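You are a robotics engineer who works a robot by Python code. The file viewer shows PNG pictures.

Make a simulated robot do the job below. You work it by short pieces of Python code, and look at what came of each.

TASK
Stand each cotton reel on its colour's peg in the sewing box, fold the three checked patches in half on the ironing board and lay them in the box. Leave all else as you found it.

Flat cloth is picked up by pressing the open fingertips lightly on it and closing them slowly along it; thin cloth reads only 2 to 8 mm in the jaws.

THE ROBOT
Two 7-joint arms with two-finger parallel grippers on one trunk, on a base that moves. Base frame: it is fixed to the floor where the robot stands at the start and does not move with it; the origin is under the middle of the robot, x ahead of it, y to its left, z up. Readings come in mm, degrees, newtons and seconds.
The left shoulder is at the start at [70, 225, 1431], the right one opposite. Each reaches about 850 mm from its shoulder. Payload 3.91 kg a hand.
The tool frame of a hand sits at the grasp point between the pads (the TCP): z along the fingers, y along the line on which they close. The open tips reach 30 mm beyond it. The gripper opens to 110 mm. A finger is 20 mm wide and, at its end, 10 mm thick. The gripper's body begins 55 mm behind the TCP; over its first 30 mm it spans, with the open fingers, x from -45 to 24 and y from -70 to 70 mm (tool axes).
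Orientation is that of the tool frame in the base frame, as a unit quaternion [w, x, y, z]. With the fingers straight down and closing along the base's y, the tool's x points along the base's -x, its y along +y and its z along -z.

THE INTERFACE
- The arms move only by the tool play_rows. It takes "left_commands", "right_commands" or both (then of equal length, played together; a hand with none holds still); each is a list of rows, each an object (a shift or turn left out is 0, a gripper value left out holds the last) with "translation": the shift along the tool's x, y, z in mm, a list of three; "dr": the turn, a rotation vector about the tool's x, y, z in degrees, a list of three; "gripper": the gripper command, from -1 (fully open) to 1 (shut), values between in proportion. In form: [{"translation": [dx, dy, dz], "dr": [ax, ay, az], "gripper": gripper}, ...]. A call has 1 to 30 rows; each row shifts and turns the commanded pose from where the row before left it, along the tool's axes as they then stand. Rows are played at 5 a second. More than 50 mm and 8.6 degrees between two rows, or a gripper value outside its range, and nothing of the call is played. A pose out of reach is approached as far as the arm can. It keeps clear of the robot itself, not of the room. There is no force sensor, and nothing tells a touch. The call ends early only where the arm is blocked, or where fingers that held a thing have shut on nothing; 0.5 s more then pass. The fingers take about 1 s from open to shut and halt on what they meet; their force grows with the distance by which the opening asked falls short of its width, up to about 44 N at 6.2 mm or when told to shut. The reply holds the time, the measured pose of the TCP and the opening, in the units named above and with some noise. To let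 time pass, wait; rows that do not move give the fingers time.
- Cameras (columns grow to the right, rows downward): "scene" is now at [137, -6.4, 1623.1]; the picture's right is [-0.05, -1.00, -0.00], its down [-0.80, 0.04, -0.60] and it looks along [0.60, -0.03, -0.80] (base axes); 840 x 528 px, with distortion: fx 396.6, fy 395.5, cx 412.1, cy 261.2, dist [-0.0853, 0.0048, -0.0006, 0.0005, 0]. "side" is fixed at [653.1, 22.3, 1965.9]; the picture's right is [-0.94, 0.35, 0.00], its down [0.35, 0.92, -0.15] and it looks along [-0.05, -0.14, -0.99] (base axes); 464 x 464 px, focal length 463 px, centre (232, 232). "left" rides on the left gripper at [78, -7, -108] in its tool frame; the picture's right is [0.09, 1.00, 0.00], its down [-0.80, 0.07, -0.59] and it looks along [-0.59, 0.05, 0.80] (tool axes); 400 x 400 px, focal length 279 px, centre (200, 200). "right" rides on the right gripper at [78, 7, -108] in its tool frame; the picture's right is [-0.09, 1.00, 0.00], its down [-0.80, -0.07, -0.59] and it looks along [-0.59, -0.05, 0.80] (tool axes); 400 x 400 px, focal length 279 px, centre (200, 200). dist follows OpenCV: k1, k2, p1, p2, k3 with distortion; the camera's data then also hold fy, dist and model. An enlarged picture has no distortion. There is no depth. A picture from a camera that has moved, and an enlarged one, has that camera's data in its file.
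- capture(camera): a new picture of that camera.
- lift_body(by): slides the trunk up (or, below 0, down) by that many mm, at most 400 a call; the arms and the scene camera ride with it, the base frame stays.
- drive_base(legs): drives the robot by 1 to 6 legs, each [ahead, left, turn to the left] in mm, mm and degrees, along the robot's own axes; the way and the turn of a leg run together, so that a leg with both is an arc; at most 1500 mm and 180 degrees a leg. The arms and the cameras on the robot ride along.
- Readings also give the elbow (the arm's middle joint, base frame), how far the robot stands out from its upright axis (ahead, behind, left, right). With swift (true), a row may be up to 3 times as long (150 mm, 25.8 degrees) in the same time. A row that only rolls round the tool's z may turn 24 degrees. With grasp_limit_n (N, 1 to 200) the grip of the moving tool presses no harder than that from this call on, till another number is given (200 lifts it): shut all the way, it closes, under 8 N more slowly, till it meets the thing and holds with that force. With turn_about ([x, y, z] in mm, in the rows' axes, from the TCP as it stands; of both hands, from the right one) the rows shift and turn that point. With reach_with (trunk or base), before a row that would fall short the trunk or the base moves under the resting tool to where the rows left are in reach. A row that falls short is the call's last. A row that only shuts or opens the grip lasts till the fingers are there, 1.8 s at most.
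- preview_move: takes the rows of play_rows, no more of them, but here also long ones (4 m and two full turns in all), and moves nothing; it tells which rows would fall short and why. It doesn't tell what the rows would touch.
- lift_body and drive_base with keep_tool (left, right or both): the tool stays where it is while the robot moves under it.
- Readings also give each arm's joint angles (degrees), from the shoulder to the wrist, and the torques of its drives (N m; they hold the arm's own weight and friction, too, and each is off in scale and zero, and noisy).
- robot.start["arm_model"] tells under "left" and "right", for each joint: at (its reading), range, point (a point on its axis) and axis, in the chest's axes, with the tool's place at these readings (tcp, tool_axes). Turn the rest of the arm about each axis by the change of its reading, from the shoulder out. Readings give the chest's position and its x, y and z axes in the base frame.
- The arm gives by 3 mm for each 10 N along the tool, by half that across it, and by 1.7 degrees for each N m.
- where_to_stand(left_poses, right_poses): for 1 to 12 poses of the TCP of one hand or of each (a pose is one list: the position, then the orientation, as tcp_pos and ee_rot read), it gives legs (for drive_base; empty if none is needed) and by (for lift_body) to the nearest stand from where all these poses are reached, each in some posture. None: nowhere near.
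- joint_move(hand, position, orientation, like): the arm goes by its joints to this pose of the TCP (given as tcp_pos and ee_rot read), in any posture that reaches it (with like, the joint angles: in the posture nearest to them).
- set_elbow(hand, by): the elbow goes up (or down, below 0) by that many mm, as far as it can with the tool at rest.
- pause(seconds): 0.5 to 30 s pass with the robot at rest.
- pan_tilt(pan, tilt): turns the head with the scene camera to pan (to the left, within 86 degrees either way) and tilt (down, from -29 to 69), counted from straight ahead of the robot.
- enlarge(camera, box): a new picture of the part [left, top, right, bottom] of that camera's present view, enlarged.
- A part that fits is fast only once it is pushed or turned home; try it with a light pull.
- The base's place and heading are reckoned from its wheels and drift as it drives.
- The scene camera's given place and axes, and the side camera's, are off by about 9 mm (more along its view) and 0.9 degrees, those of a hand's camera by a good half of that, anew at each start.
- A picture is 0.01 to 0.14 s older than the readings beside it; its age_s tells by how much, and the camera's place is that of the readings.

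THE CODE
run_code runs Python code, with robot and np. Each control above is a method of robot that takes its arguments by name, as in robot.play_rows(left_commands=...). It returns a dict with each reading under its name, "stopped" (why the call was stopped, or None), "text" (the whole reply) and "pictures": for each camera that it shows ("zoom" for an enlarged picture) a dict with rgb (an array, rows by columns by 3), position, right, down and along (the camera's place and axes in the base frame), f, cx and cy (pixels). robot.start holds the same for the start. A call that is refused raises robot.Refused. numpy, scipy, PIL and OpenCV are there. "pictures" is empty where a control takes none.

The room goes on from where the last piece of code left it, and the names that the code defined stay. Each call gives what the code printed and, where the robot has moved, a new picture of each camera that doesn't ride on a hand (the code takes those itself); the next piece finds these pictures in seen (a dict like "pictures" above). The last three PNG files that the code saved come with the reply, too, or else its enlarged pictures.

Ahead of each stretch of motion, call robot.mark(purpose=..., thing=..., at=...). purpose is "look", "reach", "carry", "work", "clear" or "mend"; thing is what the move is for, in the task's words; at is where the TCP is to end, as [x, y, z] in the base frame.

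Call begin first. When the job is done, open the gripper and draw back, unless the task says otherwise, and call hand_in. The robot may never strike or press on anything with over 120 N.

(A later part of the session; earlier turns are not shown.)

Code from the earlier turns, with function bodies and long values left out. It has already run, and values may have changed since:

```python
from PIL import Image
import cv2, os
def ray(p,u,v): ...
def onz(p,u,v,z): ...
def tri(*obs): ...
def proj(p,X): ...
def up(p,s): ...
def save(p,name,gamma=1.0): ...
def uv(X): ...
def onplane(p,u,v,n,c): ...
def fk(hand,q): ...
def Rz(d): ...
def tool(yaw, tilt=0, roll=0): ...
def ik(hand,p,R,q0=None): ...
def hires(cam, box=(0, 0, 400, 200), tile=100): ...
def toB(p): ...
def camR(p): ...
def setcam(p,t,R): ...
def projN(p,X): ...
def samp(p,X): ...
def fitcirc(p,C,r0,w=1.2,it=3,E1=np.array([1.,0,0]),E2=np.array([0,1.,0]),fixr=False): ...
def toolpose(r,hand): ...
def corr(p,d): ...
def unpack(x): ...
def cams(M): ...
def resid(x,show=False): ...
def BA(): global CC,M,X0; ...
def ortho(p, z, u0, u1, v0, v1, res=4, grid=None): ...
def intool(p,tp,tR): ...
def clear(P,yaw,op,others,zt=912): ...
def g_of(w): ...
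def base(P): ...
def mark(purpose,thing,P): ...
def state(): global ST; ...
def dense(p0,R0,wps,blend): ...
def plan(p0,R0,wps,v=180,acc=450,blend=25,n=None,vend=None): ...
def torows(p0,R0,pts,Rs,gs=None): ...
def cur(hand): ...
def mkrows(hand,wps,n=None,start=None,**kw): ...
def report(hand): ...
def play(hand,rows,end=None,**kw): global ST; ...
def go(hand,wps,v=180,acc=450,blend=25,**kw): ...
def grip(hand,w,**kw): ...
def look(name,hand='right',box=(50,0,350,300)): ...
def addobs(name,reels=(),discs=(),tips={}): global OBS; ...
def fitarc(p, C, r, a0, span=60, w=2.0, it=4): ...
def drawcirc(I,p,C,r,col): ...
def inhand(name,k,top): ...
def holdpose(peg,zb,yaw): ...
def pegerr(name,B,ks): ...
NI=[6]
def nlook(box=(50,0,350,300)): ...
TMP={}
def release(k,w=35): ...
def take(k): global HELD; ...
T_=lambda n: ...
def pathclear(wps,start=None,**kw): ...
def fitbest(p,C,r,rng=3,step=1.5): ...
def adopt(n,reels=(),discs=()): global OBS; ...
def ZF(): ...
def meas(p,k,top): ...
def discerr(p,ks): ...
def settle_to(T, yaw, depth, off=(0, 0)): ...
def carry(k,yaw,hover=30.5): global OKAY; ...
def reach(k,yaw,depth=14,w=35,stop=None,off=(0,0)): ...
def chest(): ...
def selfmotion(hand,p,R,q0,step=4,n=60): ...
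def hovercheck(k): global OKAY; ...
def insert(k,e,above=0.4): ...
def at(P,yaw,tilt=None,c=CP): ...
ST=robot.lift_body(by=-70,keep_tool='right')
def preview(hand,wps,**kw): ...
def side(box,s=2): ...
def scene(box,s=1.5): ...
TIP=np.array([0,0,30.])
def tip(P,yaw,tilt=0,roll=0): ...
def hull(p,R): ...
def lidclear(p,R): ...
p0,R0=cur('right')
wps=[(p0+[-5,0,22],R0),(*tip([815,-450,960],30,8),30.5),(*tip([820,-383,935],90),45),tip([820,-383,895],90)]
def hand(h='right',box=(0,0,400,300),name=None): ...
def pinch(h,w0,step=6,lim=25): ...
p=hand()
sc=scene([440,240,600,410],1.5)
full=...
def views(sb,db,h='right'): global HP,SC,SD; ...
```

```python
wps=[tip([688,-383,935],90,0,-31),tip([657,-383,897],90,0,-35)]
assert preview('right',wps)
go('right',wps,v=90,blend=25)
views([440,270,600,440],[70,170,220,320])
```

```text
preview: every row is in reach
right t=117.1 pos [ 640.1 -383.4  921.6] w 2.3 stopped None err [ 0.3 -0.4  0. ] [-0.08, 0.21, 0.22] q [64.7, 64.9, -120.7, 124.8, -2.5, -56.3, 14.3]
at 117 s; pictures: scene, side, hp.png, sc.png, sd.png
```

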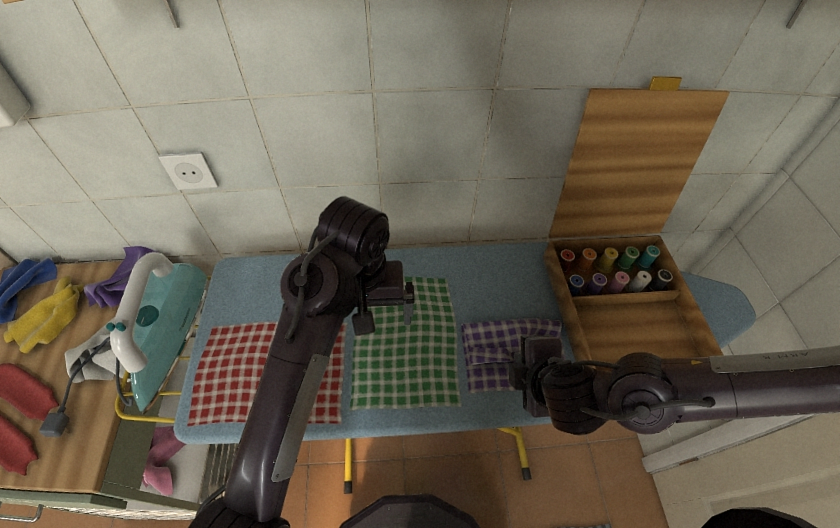

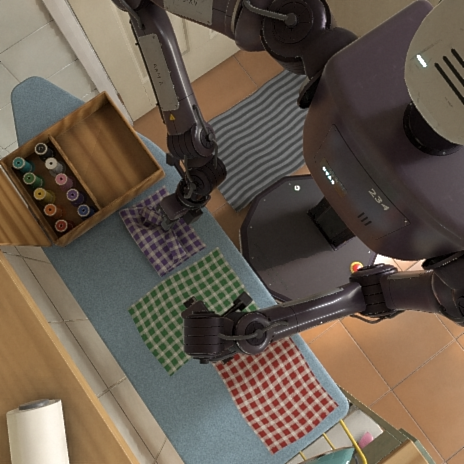

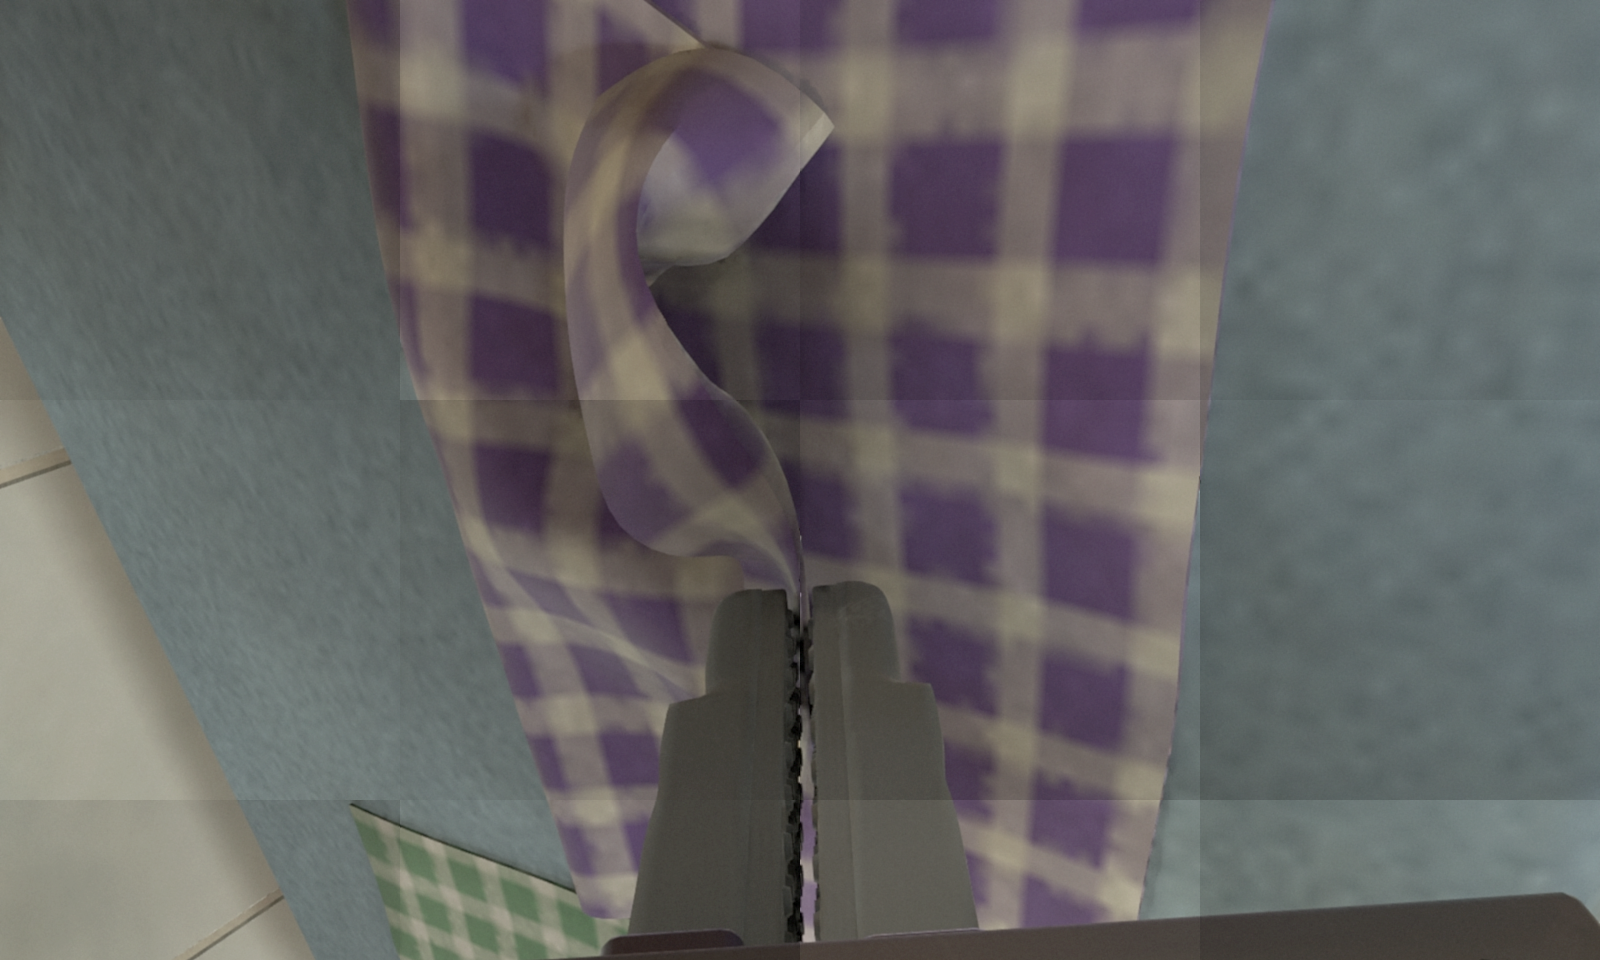

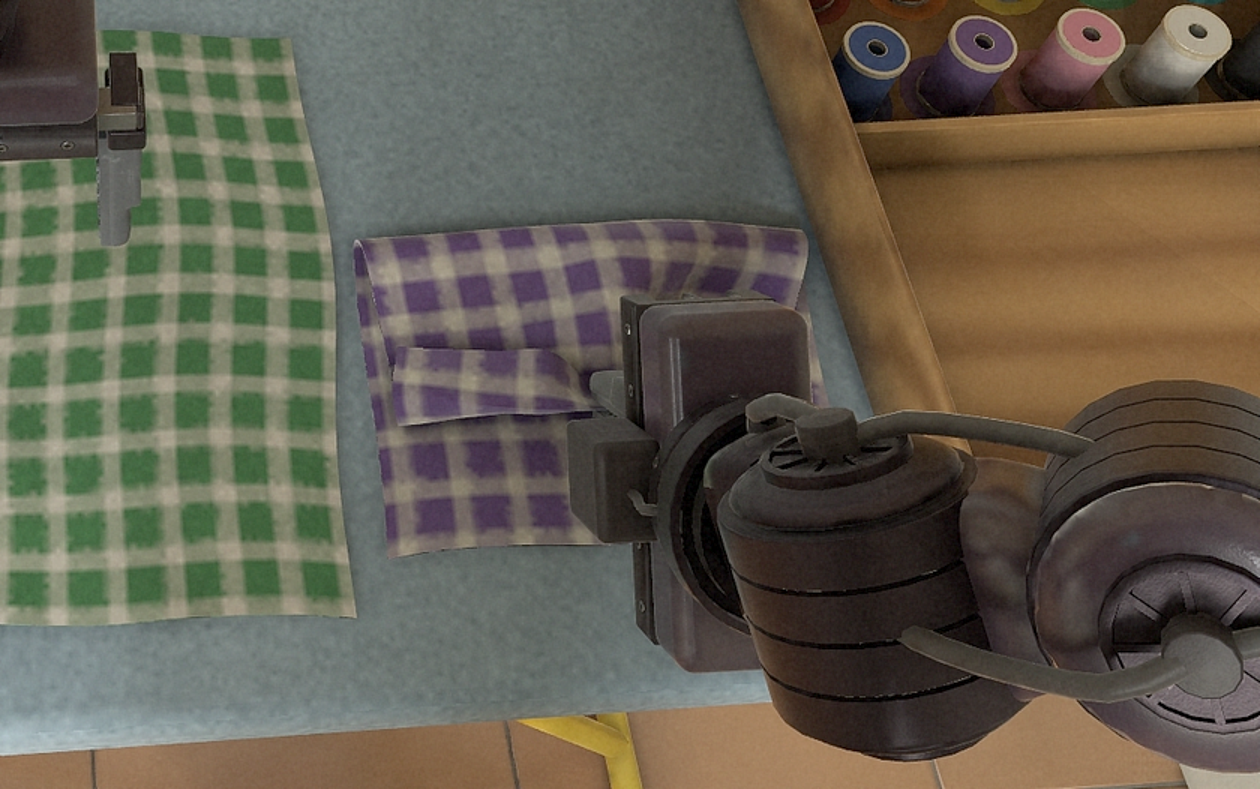

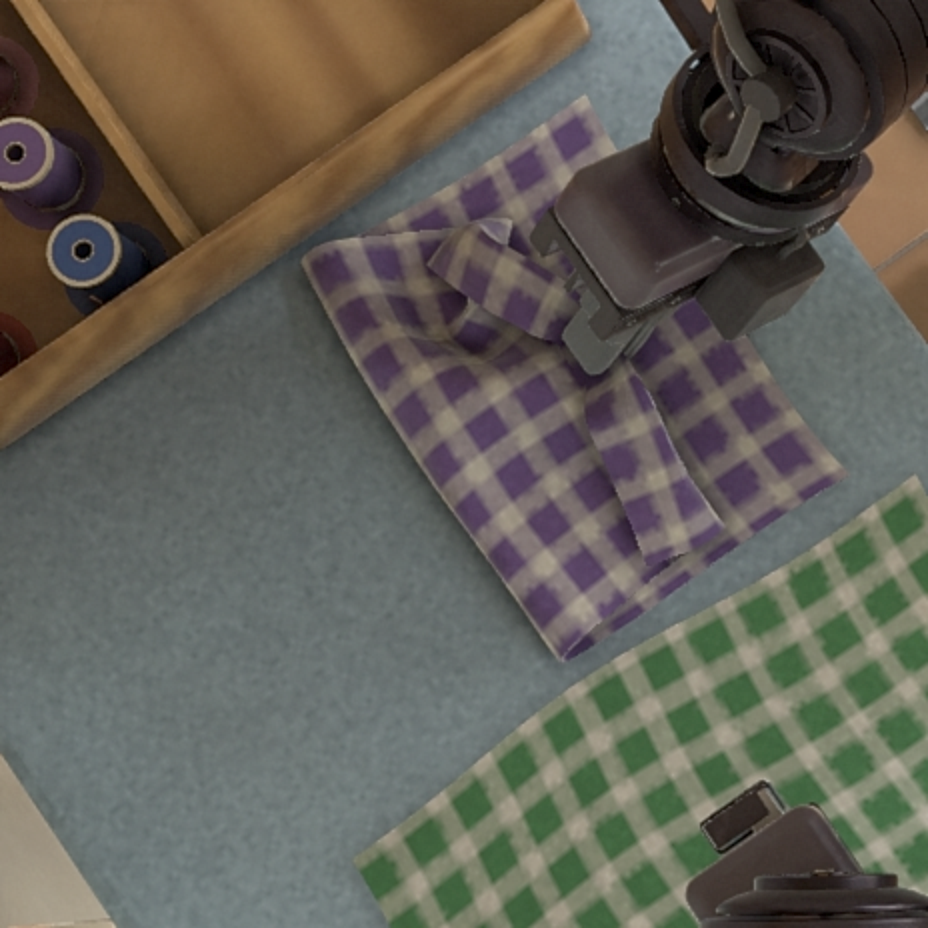

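```python
print('near L',tri((SC,389,556),(SD,846,473)))
print('fold L',tri((SC,356,241),(SD,560,659)))
print('fold R',tri((SC,804,231),(SD,304,262)))
print('apex L',tri((SC,398,425),(SD,722,526)))
print('corner L',tri((SC,397,348),(SD,645,563)))
Image.fromarray(ortho(SD,885,570,800,-500,-260,4,20)).save('o1.png')
```

```text
near L (array([ 607.6, -290. ,  879.6]), [0.2632503285950689, 0.26325032859492964])
fold L (array([ 736.8, -293.5,  884.1]), [0.30315674525714076, 0.30315674525708486])
fold R (array([ 732. , -479.5,  884.9]), [1.3939364517790938, 1.393936451779106])
apex L (array([ 658.1, -300.5,  880.1]), [0.2861636195116644, 0.2861636195116601])
corner L (array([ 690.3, -305.2,  880. ]), [0.8360290829636858, 0.8360290829637743])
at 117 s; pictures: o1.png
```

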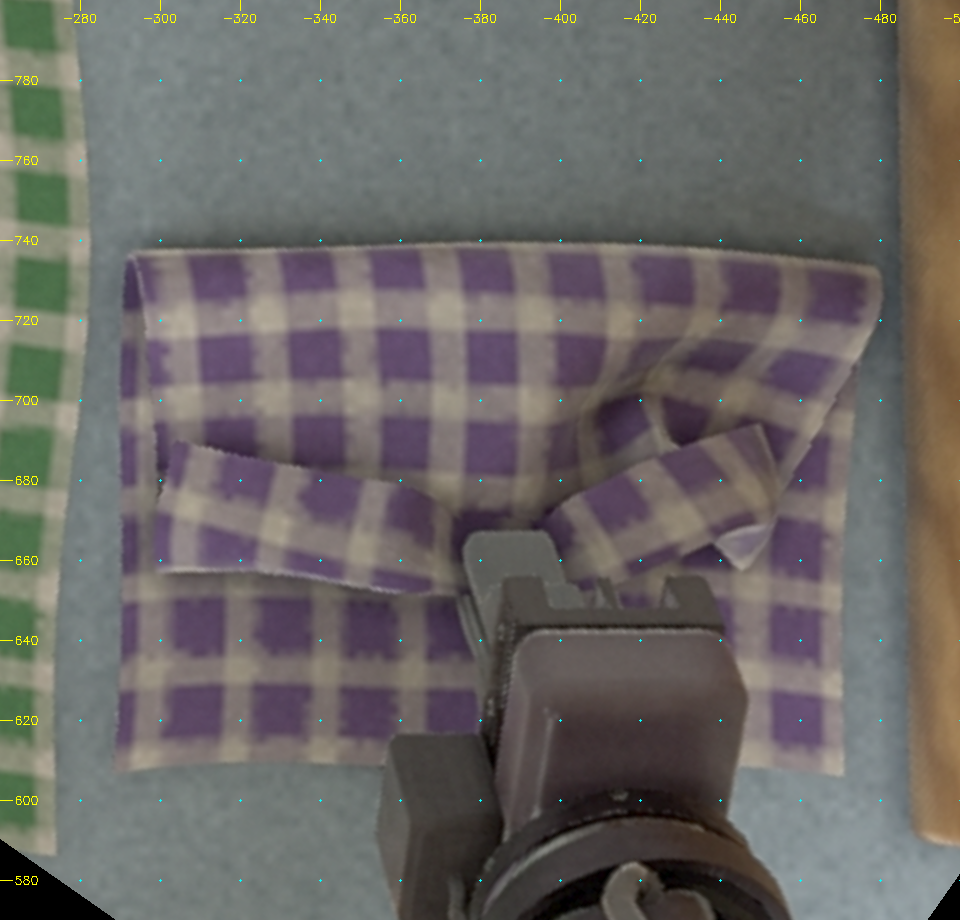

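```python
p0,R0=cur('right')
a=tip([648,-383,899],90,0,-35); b=tip([632,-383,909],90,0,-33); c=tip([610,-383,945],90,0,-28)
mark('clear','purple checked patch',c[0])
rows=torows(p0,R0,[a[0],a[0]+[-2,0,2],a[0]+[-6,0,5],b[0],(b[0]+c[0])/2,c[0]],[a[1],a[1],a[1],b[1],b[1],c[1]],[None,g_of(40),None,None,None,None])
play('right',rows,c)
views([440,270,600,440],[70,170,220,320])
```

```text
right t=119.0 pos [ 596.4 -383.2  971.8] w 40.3 stopped None err [ 0.5 -0.2  0.3] [0.29, -0.09, -0.11] q [65.4, 71.5, -108.2, 136.8, -37.4, -56.3, 38.6]
at 119 s; pictures: scene, side, hp.png, sc.png, sd.png
```

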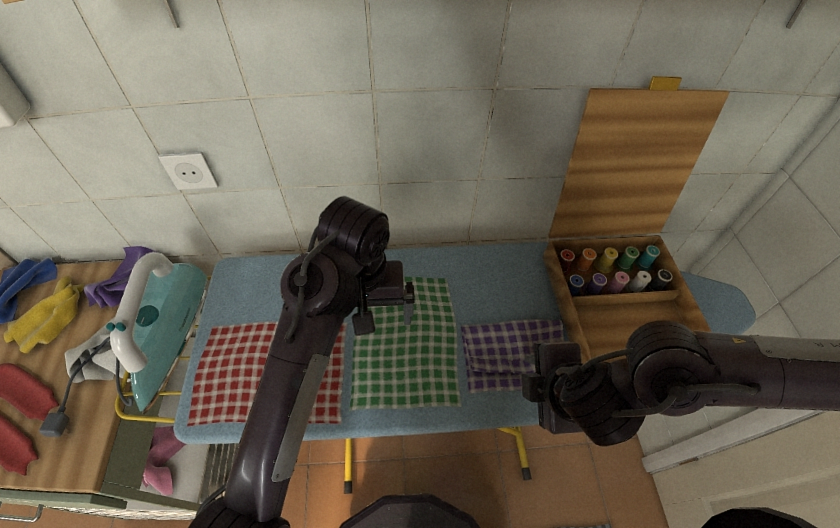

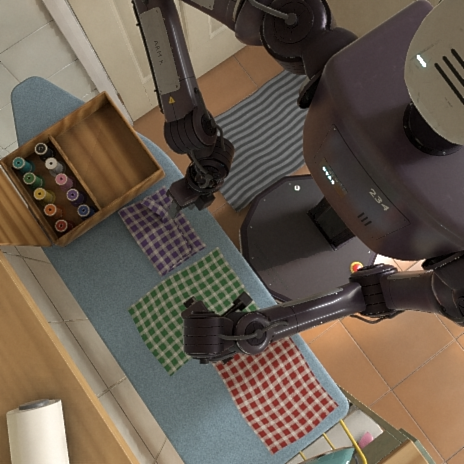

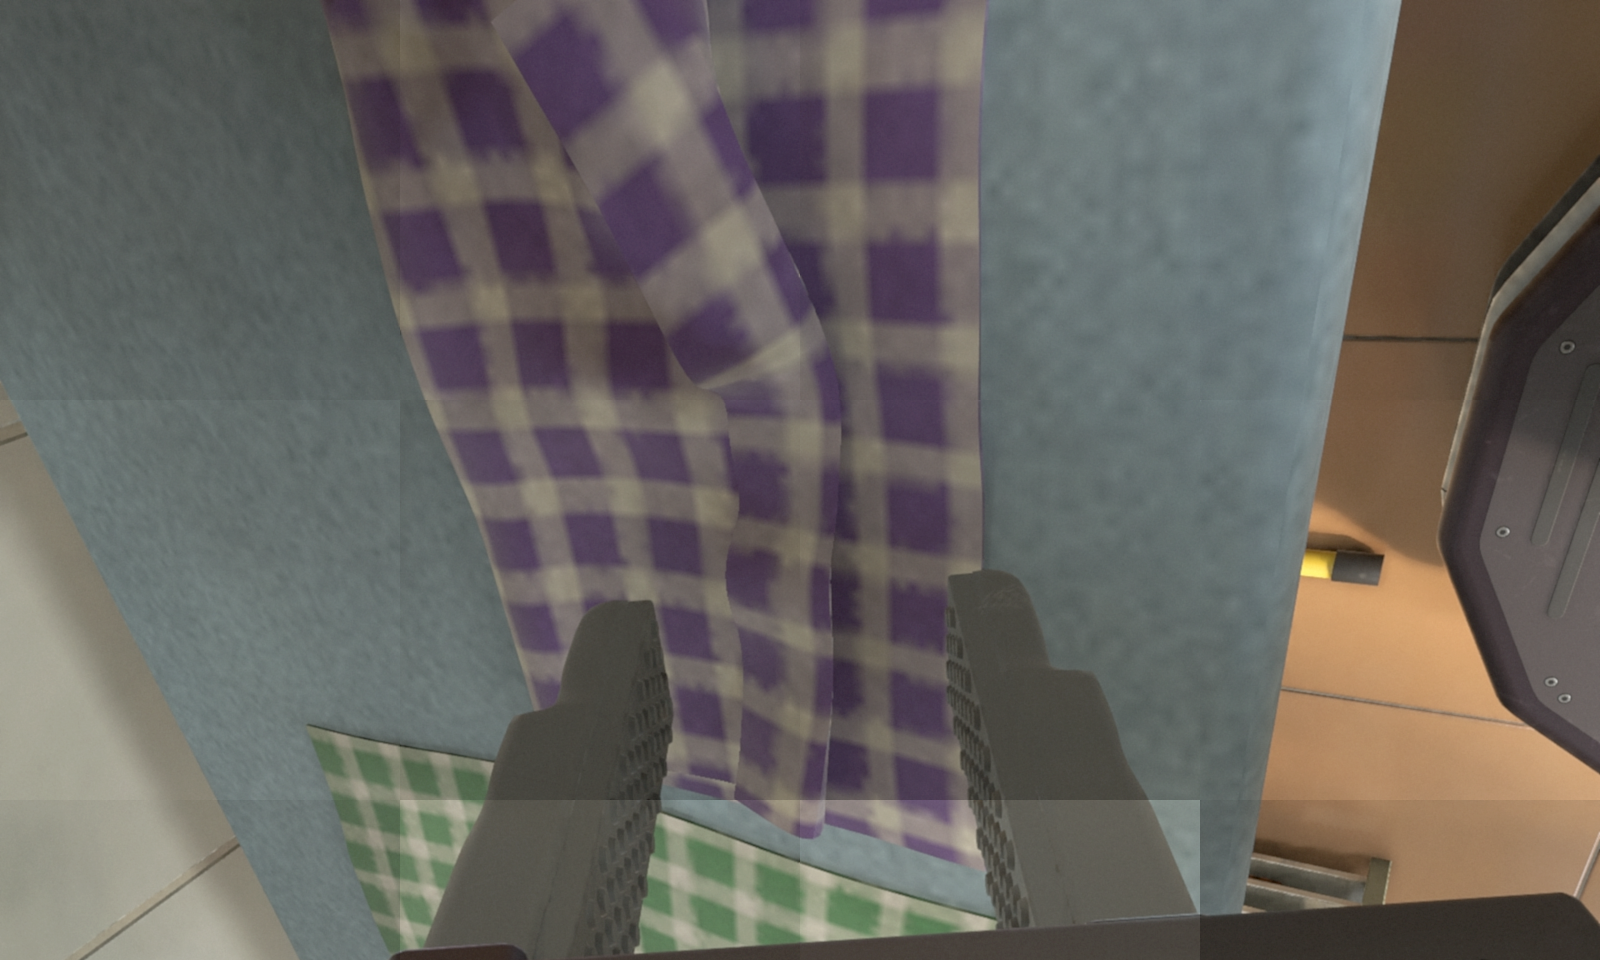

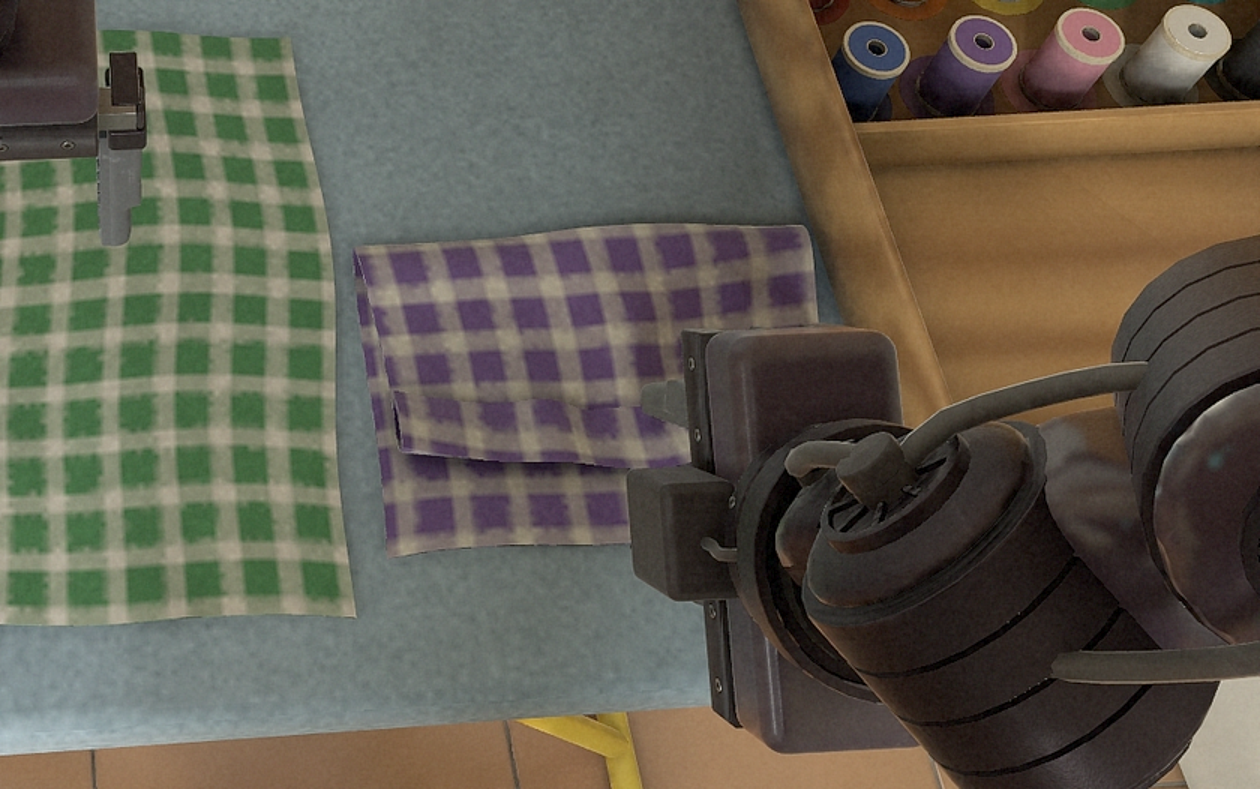

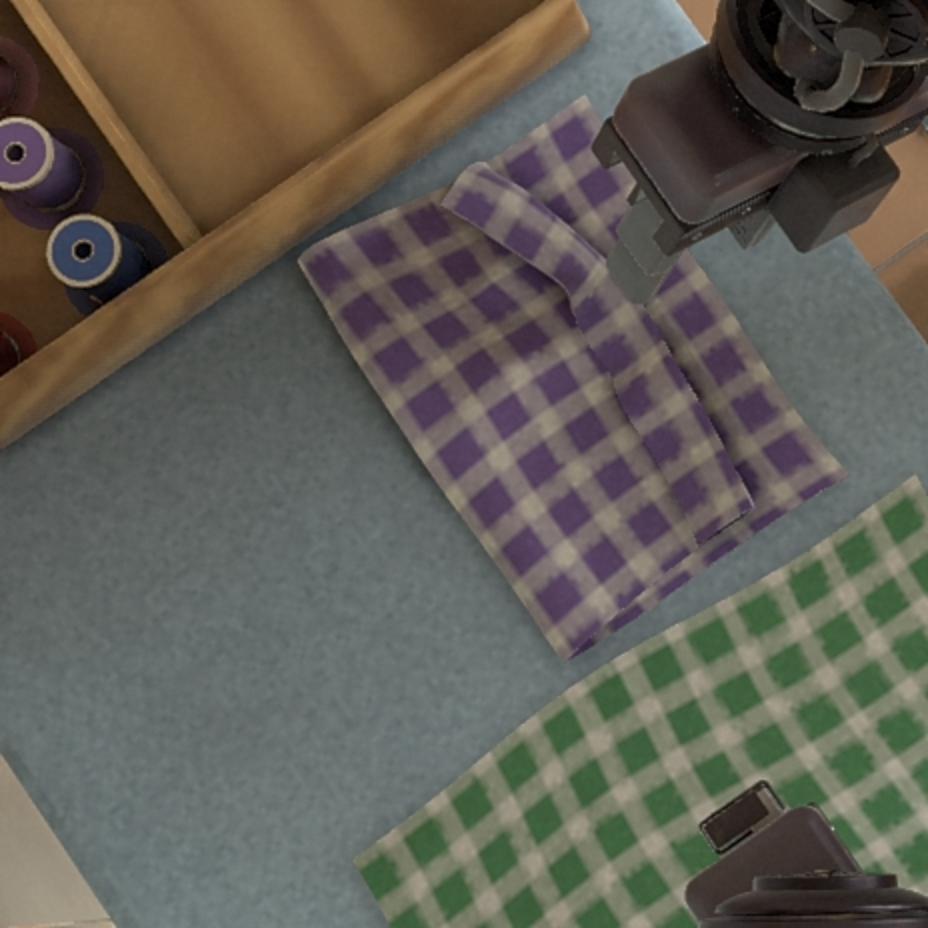

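```python
from scipy.ndimage import gaussian_filter
import matplotlib; matplotlib.use('Agg'); import matplotlib.pyplot as plt
def sweep(A,B,u0,u1,v0,v1,z0=872,z1=900,res=2,sig=4):
    us=np.arange(u1,u0,-1/res); vs=np.arange(v1,v0,-1/res); zs=np.arange(z0,z1,0.5); S=[]
    UU,VV=np.meshgrid(us,vs,indexing='ij')
    def nrm(I):
        I=np.log(np.nan_to_num(I,nan=80)+8); I=gaussian_filter(I,(res*.6,res*.6,0))-gaussian_filter(I,(res*4,res*4,0)); return I
    for z in zs:
        X=np.stack([UU,VV,np.full_like(UU,z)],-1); a,b=nrm(samp(A,X)),nrm(samp(B,X)); g=lambda t:gaussian_filter(t.sum(2),sig*res)
        S.append(g(a*b)/np.sqrt(g(a*a)*g(b*b)+1e-12))
    S=np.array(S); return zs[S.argmax(0)],S.max(0),(v1,v0,u0,u1)
def showh(A,B,u0,u1,v0,v1,z0=872,z1=900,zo=884,name='hm.png'):
    H,Q,ext=sweep(A,B,u0,u1,v0,v1,z0,z1)
    fig,ax=plt.subplots(1,2,figsize=(16,7)); im=ax[0].imshow(np.where(Q>0.6,H,np.nan),extent=ext,cmap='turbo',vmin=z0+4,vmax=z1-4); plt.colorbar(im,ax=ax[0]); ax[0].grid(alpha=.3)
    ax[1].imshow(ortho(B,zo,u0,u1,v0,v1,4),extent=ext); ax[1].grid(alpha=.3); plt.tight_layout(); plt.savefig(name,dpi=90); plt.close(); return H,Q
H,Q=showh(HP,SD,590,750,-490,-280)
for v in (-320,-350,-383,-415,-440):
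    print(v,[float(H[int((750-u)*2),int((-280-v)*2)]) for u in range(615,735,8)])
print(list(range(615,735,8)))
```

```text
Traceback (most recent call last):
  File "code48", line 3, in <module>
    import matplotlib; matplotlib.use('Agg'); import matplotlib.pyplot as plt
    ^^^^^^^^^^^^^^^^^
ModuleNotFoundError: No module named 'matplotlib'
at 119 s; pictures: none, as the robot has not moved
```

```python
from scipy.ndimage import gaussian_filter
def sweep(A,B,u0,u1,v0,v1,z0=872,z1=900,res=2,sig=4):
    us=np.arange(u1,u0,-1/res); vs=np.arange(v1,v0,-1/res); zs=np.arange(z0,z1,0.5); S=[]
    UU,VV=np.meshgrid(us,vs,indexing='ij')
    def nrm(I):
        I=np.log(np.nan_to_num(I,nan=80)+8); I=gaussian_filter(I,(res*.6,res*.6,0))-gaussian_filter(I,(res*4,res*4,0)); return I
    for z in zs:
        X=np.stack([UU,VV,np.full_like(UU,z)],-1); a,b=nrm(samp(A,X)),nrm(samp(B,X)); g=lambda t:gaussian_filter(t.sum(2),sig*res)
        S.append(g(a*b)/np.sqrt(g(a*a)*g(b*b)+1e-12))
    S=np.array(S); return zs[S.argmax(0)],S.max(0)
def showh(A,B,u0,u1,v0,v1,z0=872,z1=900,zo=884,name='hm.png',vs=None):
    H,Q=sweep(A,B,u0,u1,v0,v1,z0,z1)
    C=cv2.applyColorMap(np.uint8(np.clip((H-z0-4)/(z1-z0-8),0,1)*255),cv2.COLORMAP_TURBO)[...,::-1].copy(); C[Q<0.6]=0
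    O=ortho(B,zo,u0,u1,v0,v1,4,20); C=cv2.resize(C,(O.shape[1],O.shape[0]),interpolation=cv2.INTER_NEAREST)
    save(np.hstack([C,O]),name)
    us=list(range(u0+10,u1-5,8)); print('     ',' '.join('%5d'%u for u in us))
    for v in vs or range(v1-25,v0+15,-20): print('%5d'%v,' '.join('%5.1f'%H[int((u1-u)*2),int((v1-v)*2)] if Q[int((u1-u)*2),int((v1-v)*2)]>.6 else '    -' for u in us))
showh(HP,SD,590,750,-490,-280)
```

```text
600   608   616   624   632   640   648   656   664   672   680   688   696   704   712   720   728   736   744
 -305 882.0 881.0 880.5 879.5 879.5     - 893.5     -     -     - 881.5     -     -     -     -     -     -     -     -
 -325     -     -     - 880.0 880.0     - 889.0 886.5     - 880.5 880.0     -     -     -     -     - 883.5 881.5 881.0
 -345     -     -     - 880.0 880.5 888.0 887.0 885.5     - 880.5 880.0     -     - 881.0 882.0 884.5 884.0 882.0     -
 -365     -     - 879.5 880.0 881.0 888.0 886.5 885.0 882.0 880.5 880.5 880.5 881.0 882.0 882.5 884.5 884.5 882.5 882.0
 -385 880.0 881.0 880.5 879.5 881.5 884.0 883.5 882.5 881.5 882.5 884.0 884.0 885.0 886.0 886.5 887.5 887.0 885.5     -
 -405     -     -     -     -     - 889.0 895.0     -     - 883.5 883.0 885.0 886.0 886.5 886.5 888.0 888.5 887.5 887.5
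 -425     -     -     - 881.0 882.0     - 898.5 899.5     -     -     - 881.5 882.0 884.0 885.0 887.0 889.5     -     -
 -445     -     -     - 880.0 879.5 879.5     - 899.5     -     -     -     - 881.5 883.5 884.5 889.5 888.5     -     -
 -465     -     -     -     -     -     -     -     -     -     -     -     -     -     -     -     -     -     -     -
at 119 s; pictures: hm.png
```

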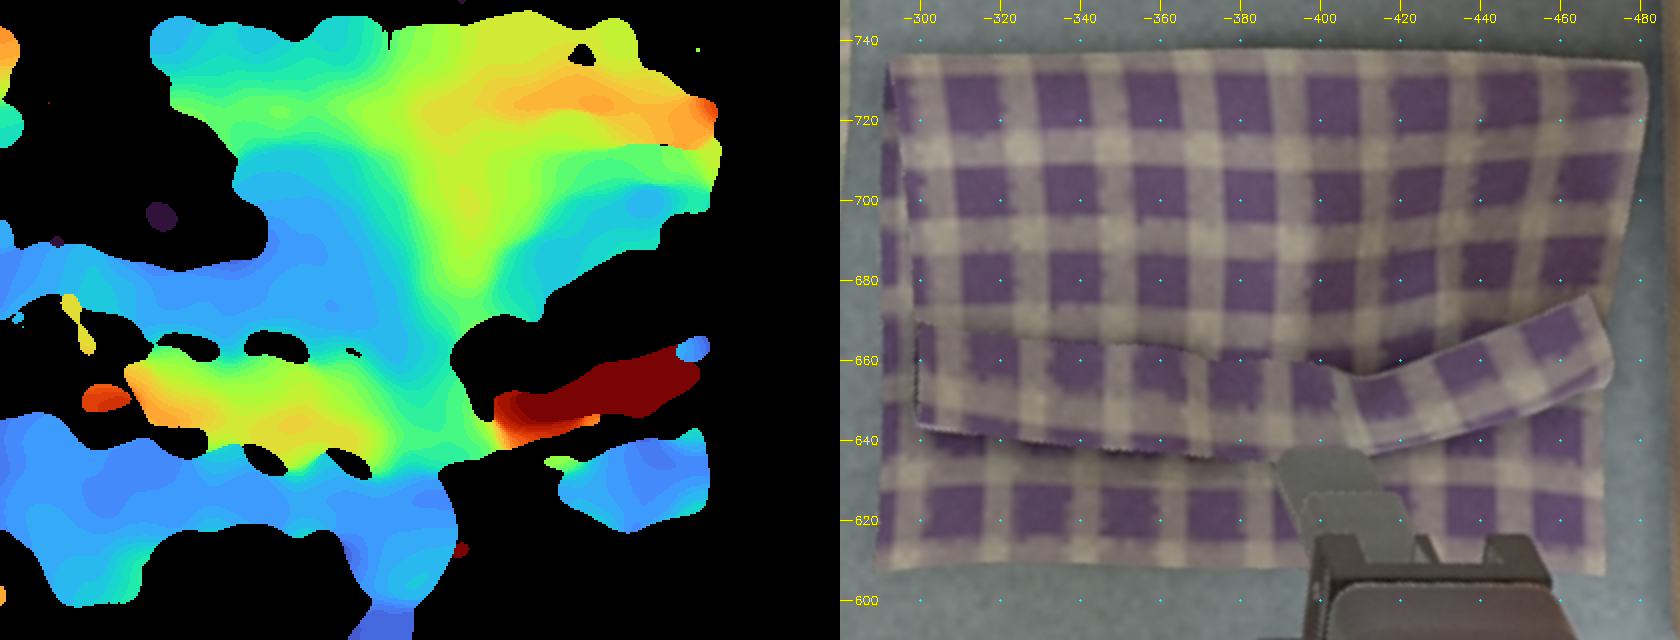

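```python
wps=[(*tip([660,-383,945],25,0,-4),95),tip([692,-383,915],0),tip([690,-383,883.3],0)]
w2=[tip([606,-383,883],0),tip([596,-383,905],0)]
assert preview('right',wps+w2)
mark('reach','purple checked patch',wps[-1][0])
go('right',wps,blend=15)
```

```text
preview: every row is in reach
right t=122.5 pos [ 690.8 -382.9  912.8] w 95.4 stopped None err [ 0.8  0.1 -0.5] [0.14, 0.21, -0.07] q [75.7, 45.2, -106.4, 98.0, -64.7, -13.4, 141.1]
at 123 s; pictures: scene, side
```

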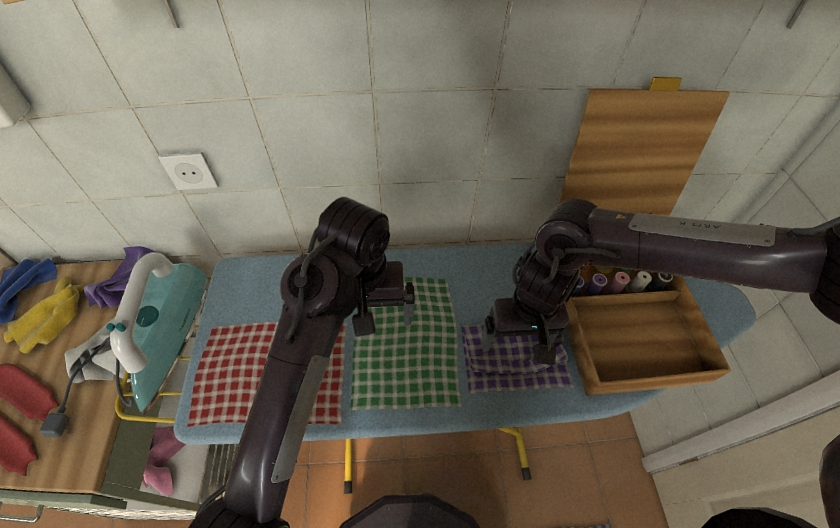

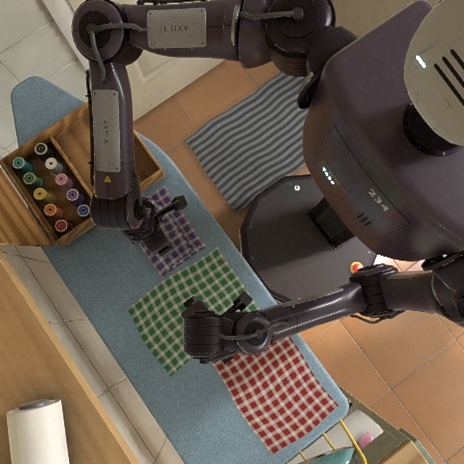

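```python
mark('work','purple checked patch',tip([606,-383,883],0)[0])
go('right',[tip([632,-383,883.3],0)],v=45)
views([440,270,600,440],[70,170,220,320])
```

```text
right t=124.4 pos [ 632.3 -383.5  913.6] w 95.4 stopped None err [ 0.3 -0.5  0.3] [0.26, 0.2, -0.07] q [73.3, 51.2, -106.9, 109.7, -64.5, -19.5, 145.4]
at 124 s; pictures: scene, side, hp.png, sc.png, sd.png
```

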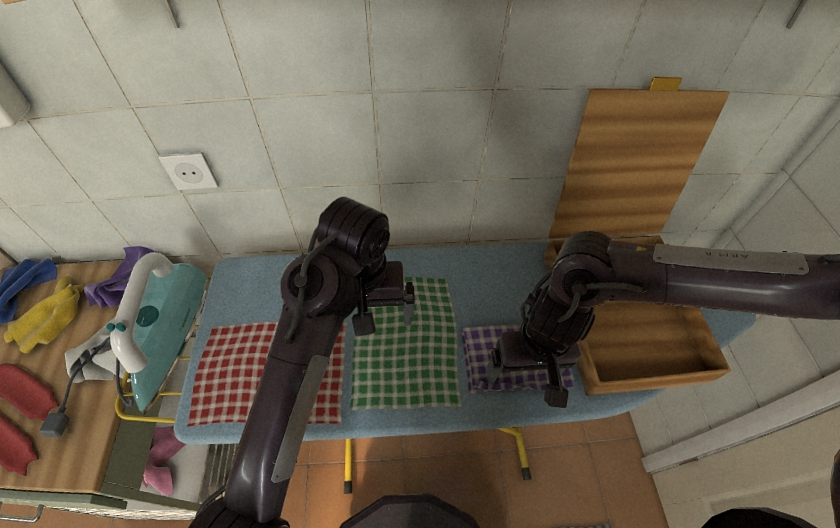

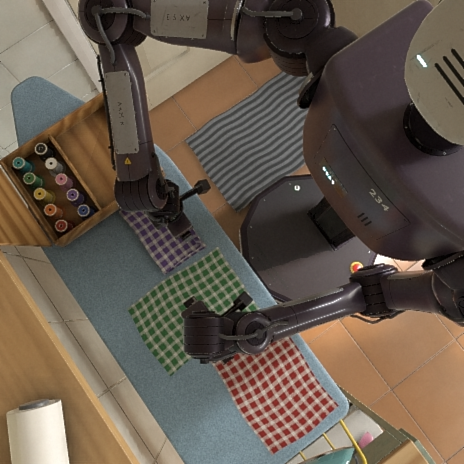

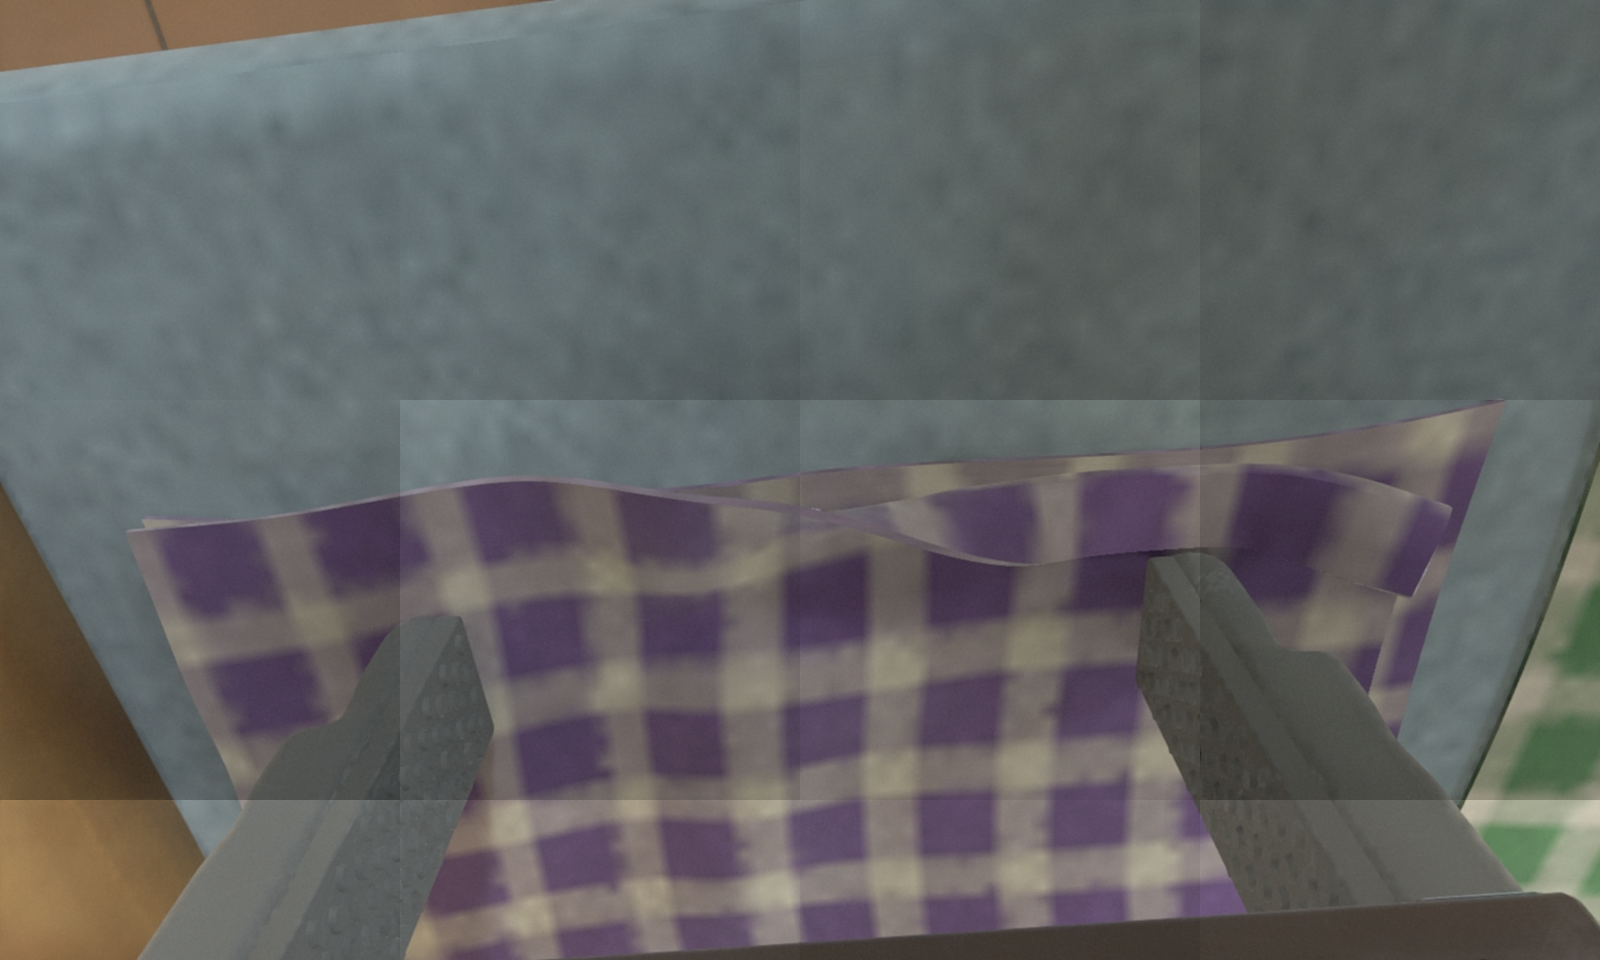

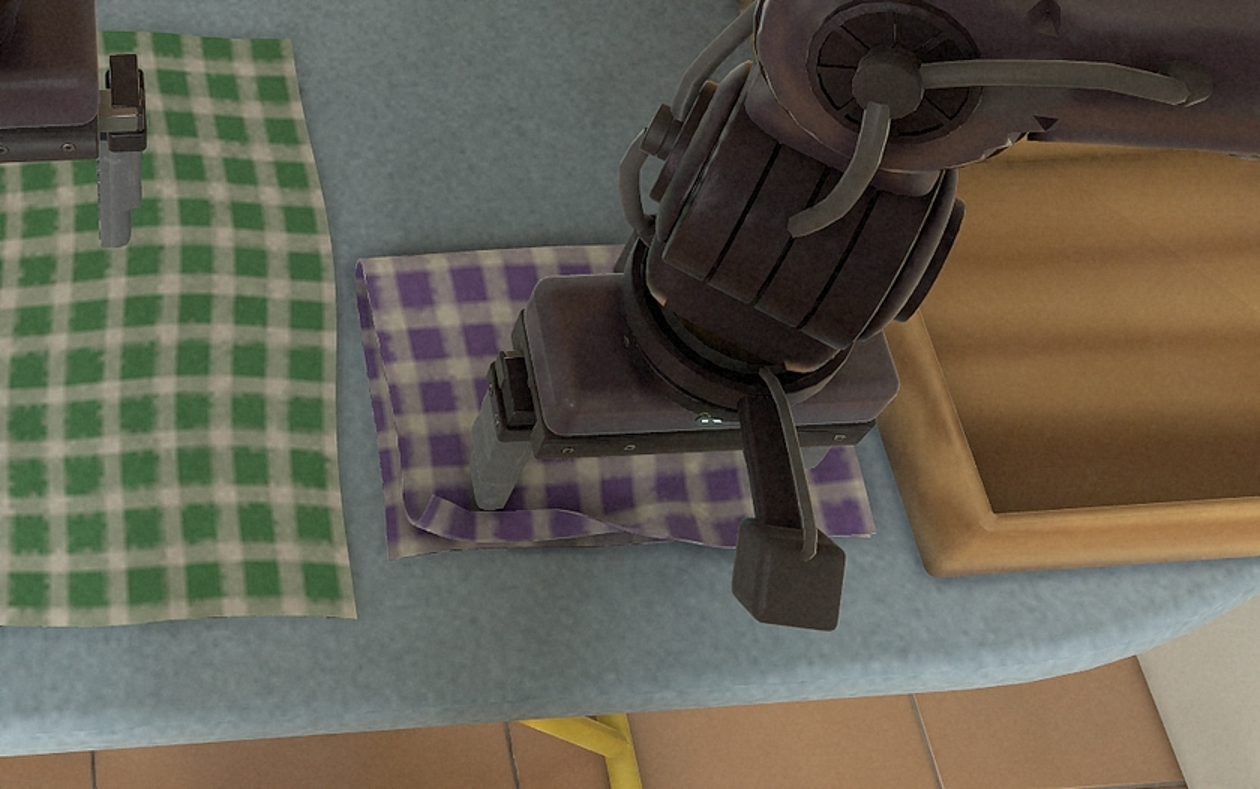

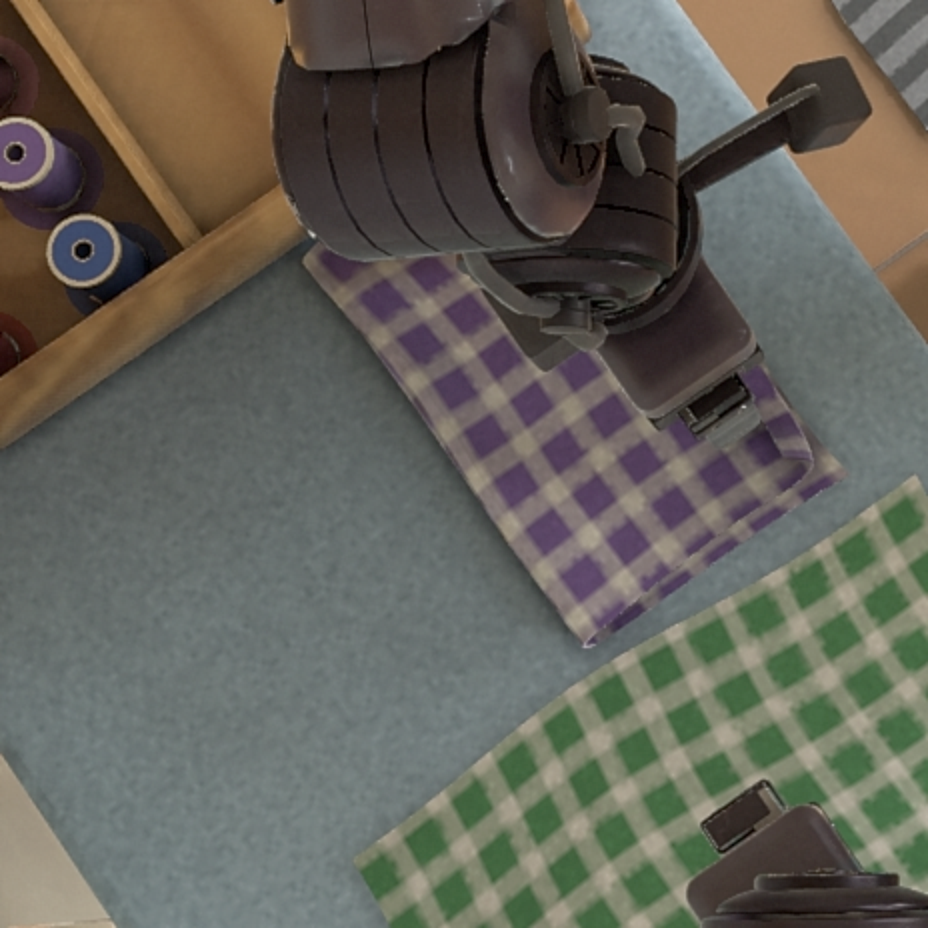

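```python
go('right',[tip([618,-383,885],0),tip([604,-383,892],0),tip([598,-383,925],0)],v=45,blend=8)
views([440,270,600,440],[70,170,220,320])
```

```text
right t=126.3 pos [ 599.1 -382.8  955.3] w 95.4 stopped None err [1.1 0.2 0.3] [0.24, 0.08, -0.07] q [75.8, 56.3, -104.5, 121.1, -70.6, -20.1, 152.2]
at 126 s; pictures: scene, side, hp.png, sc.png, sd.png
```

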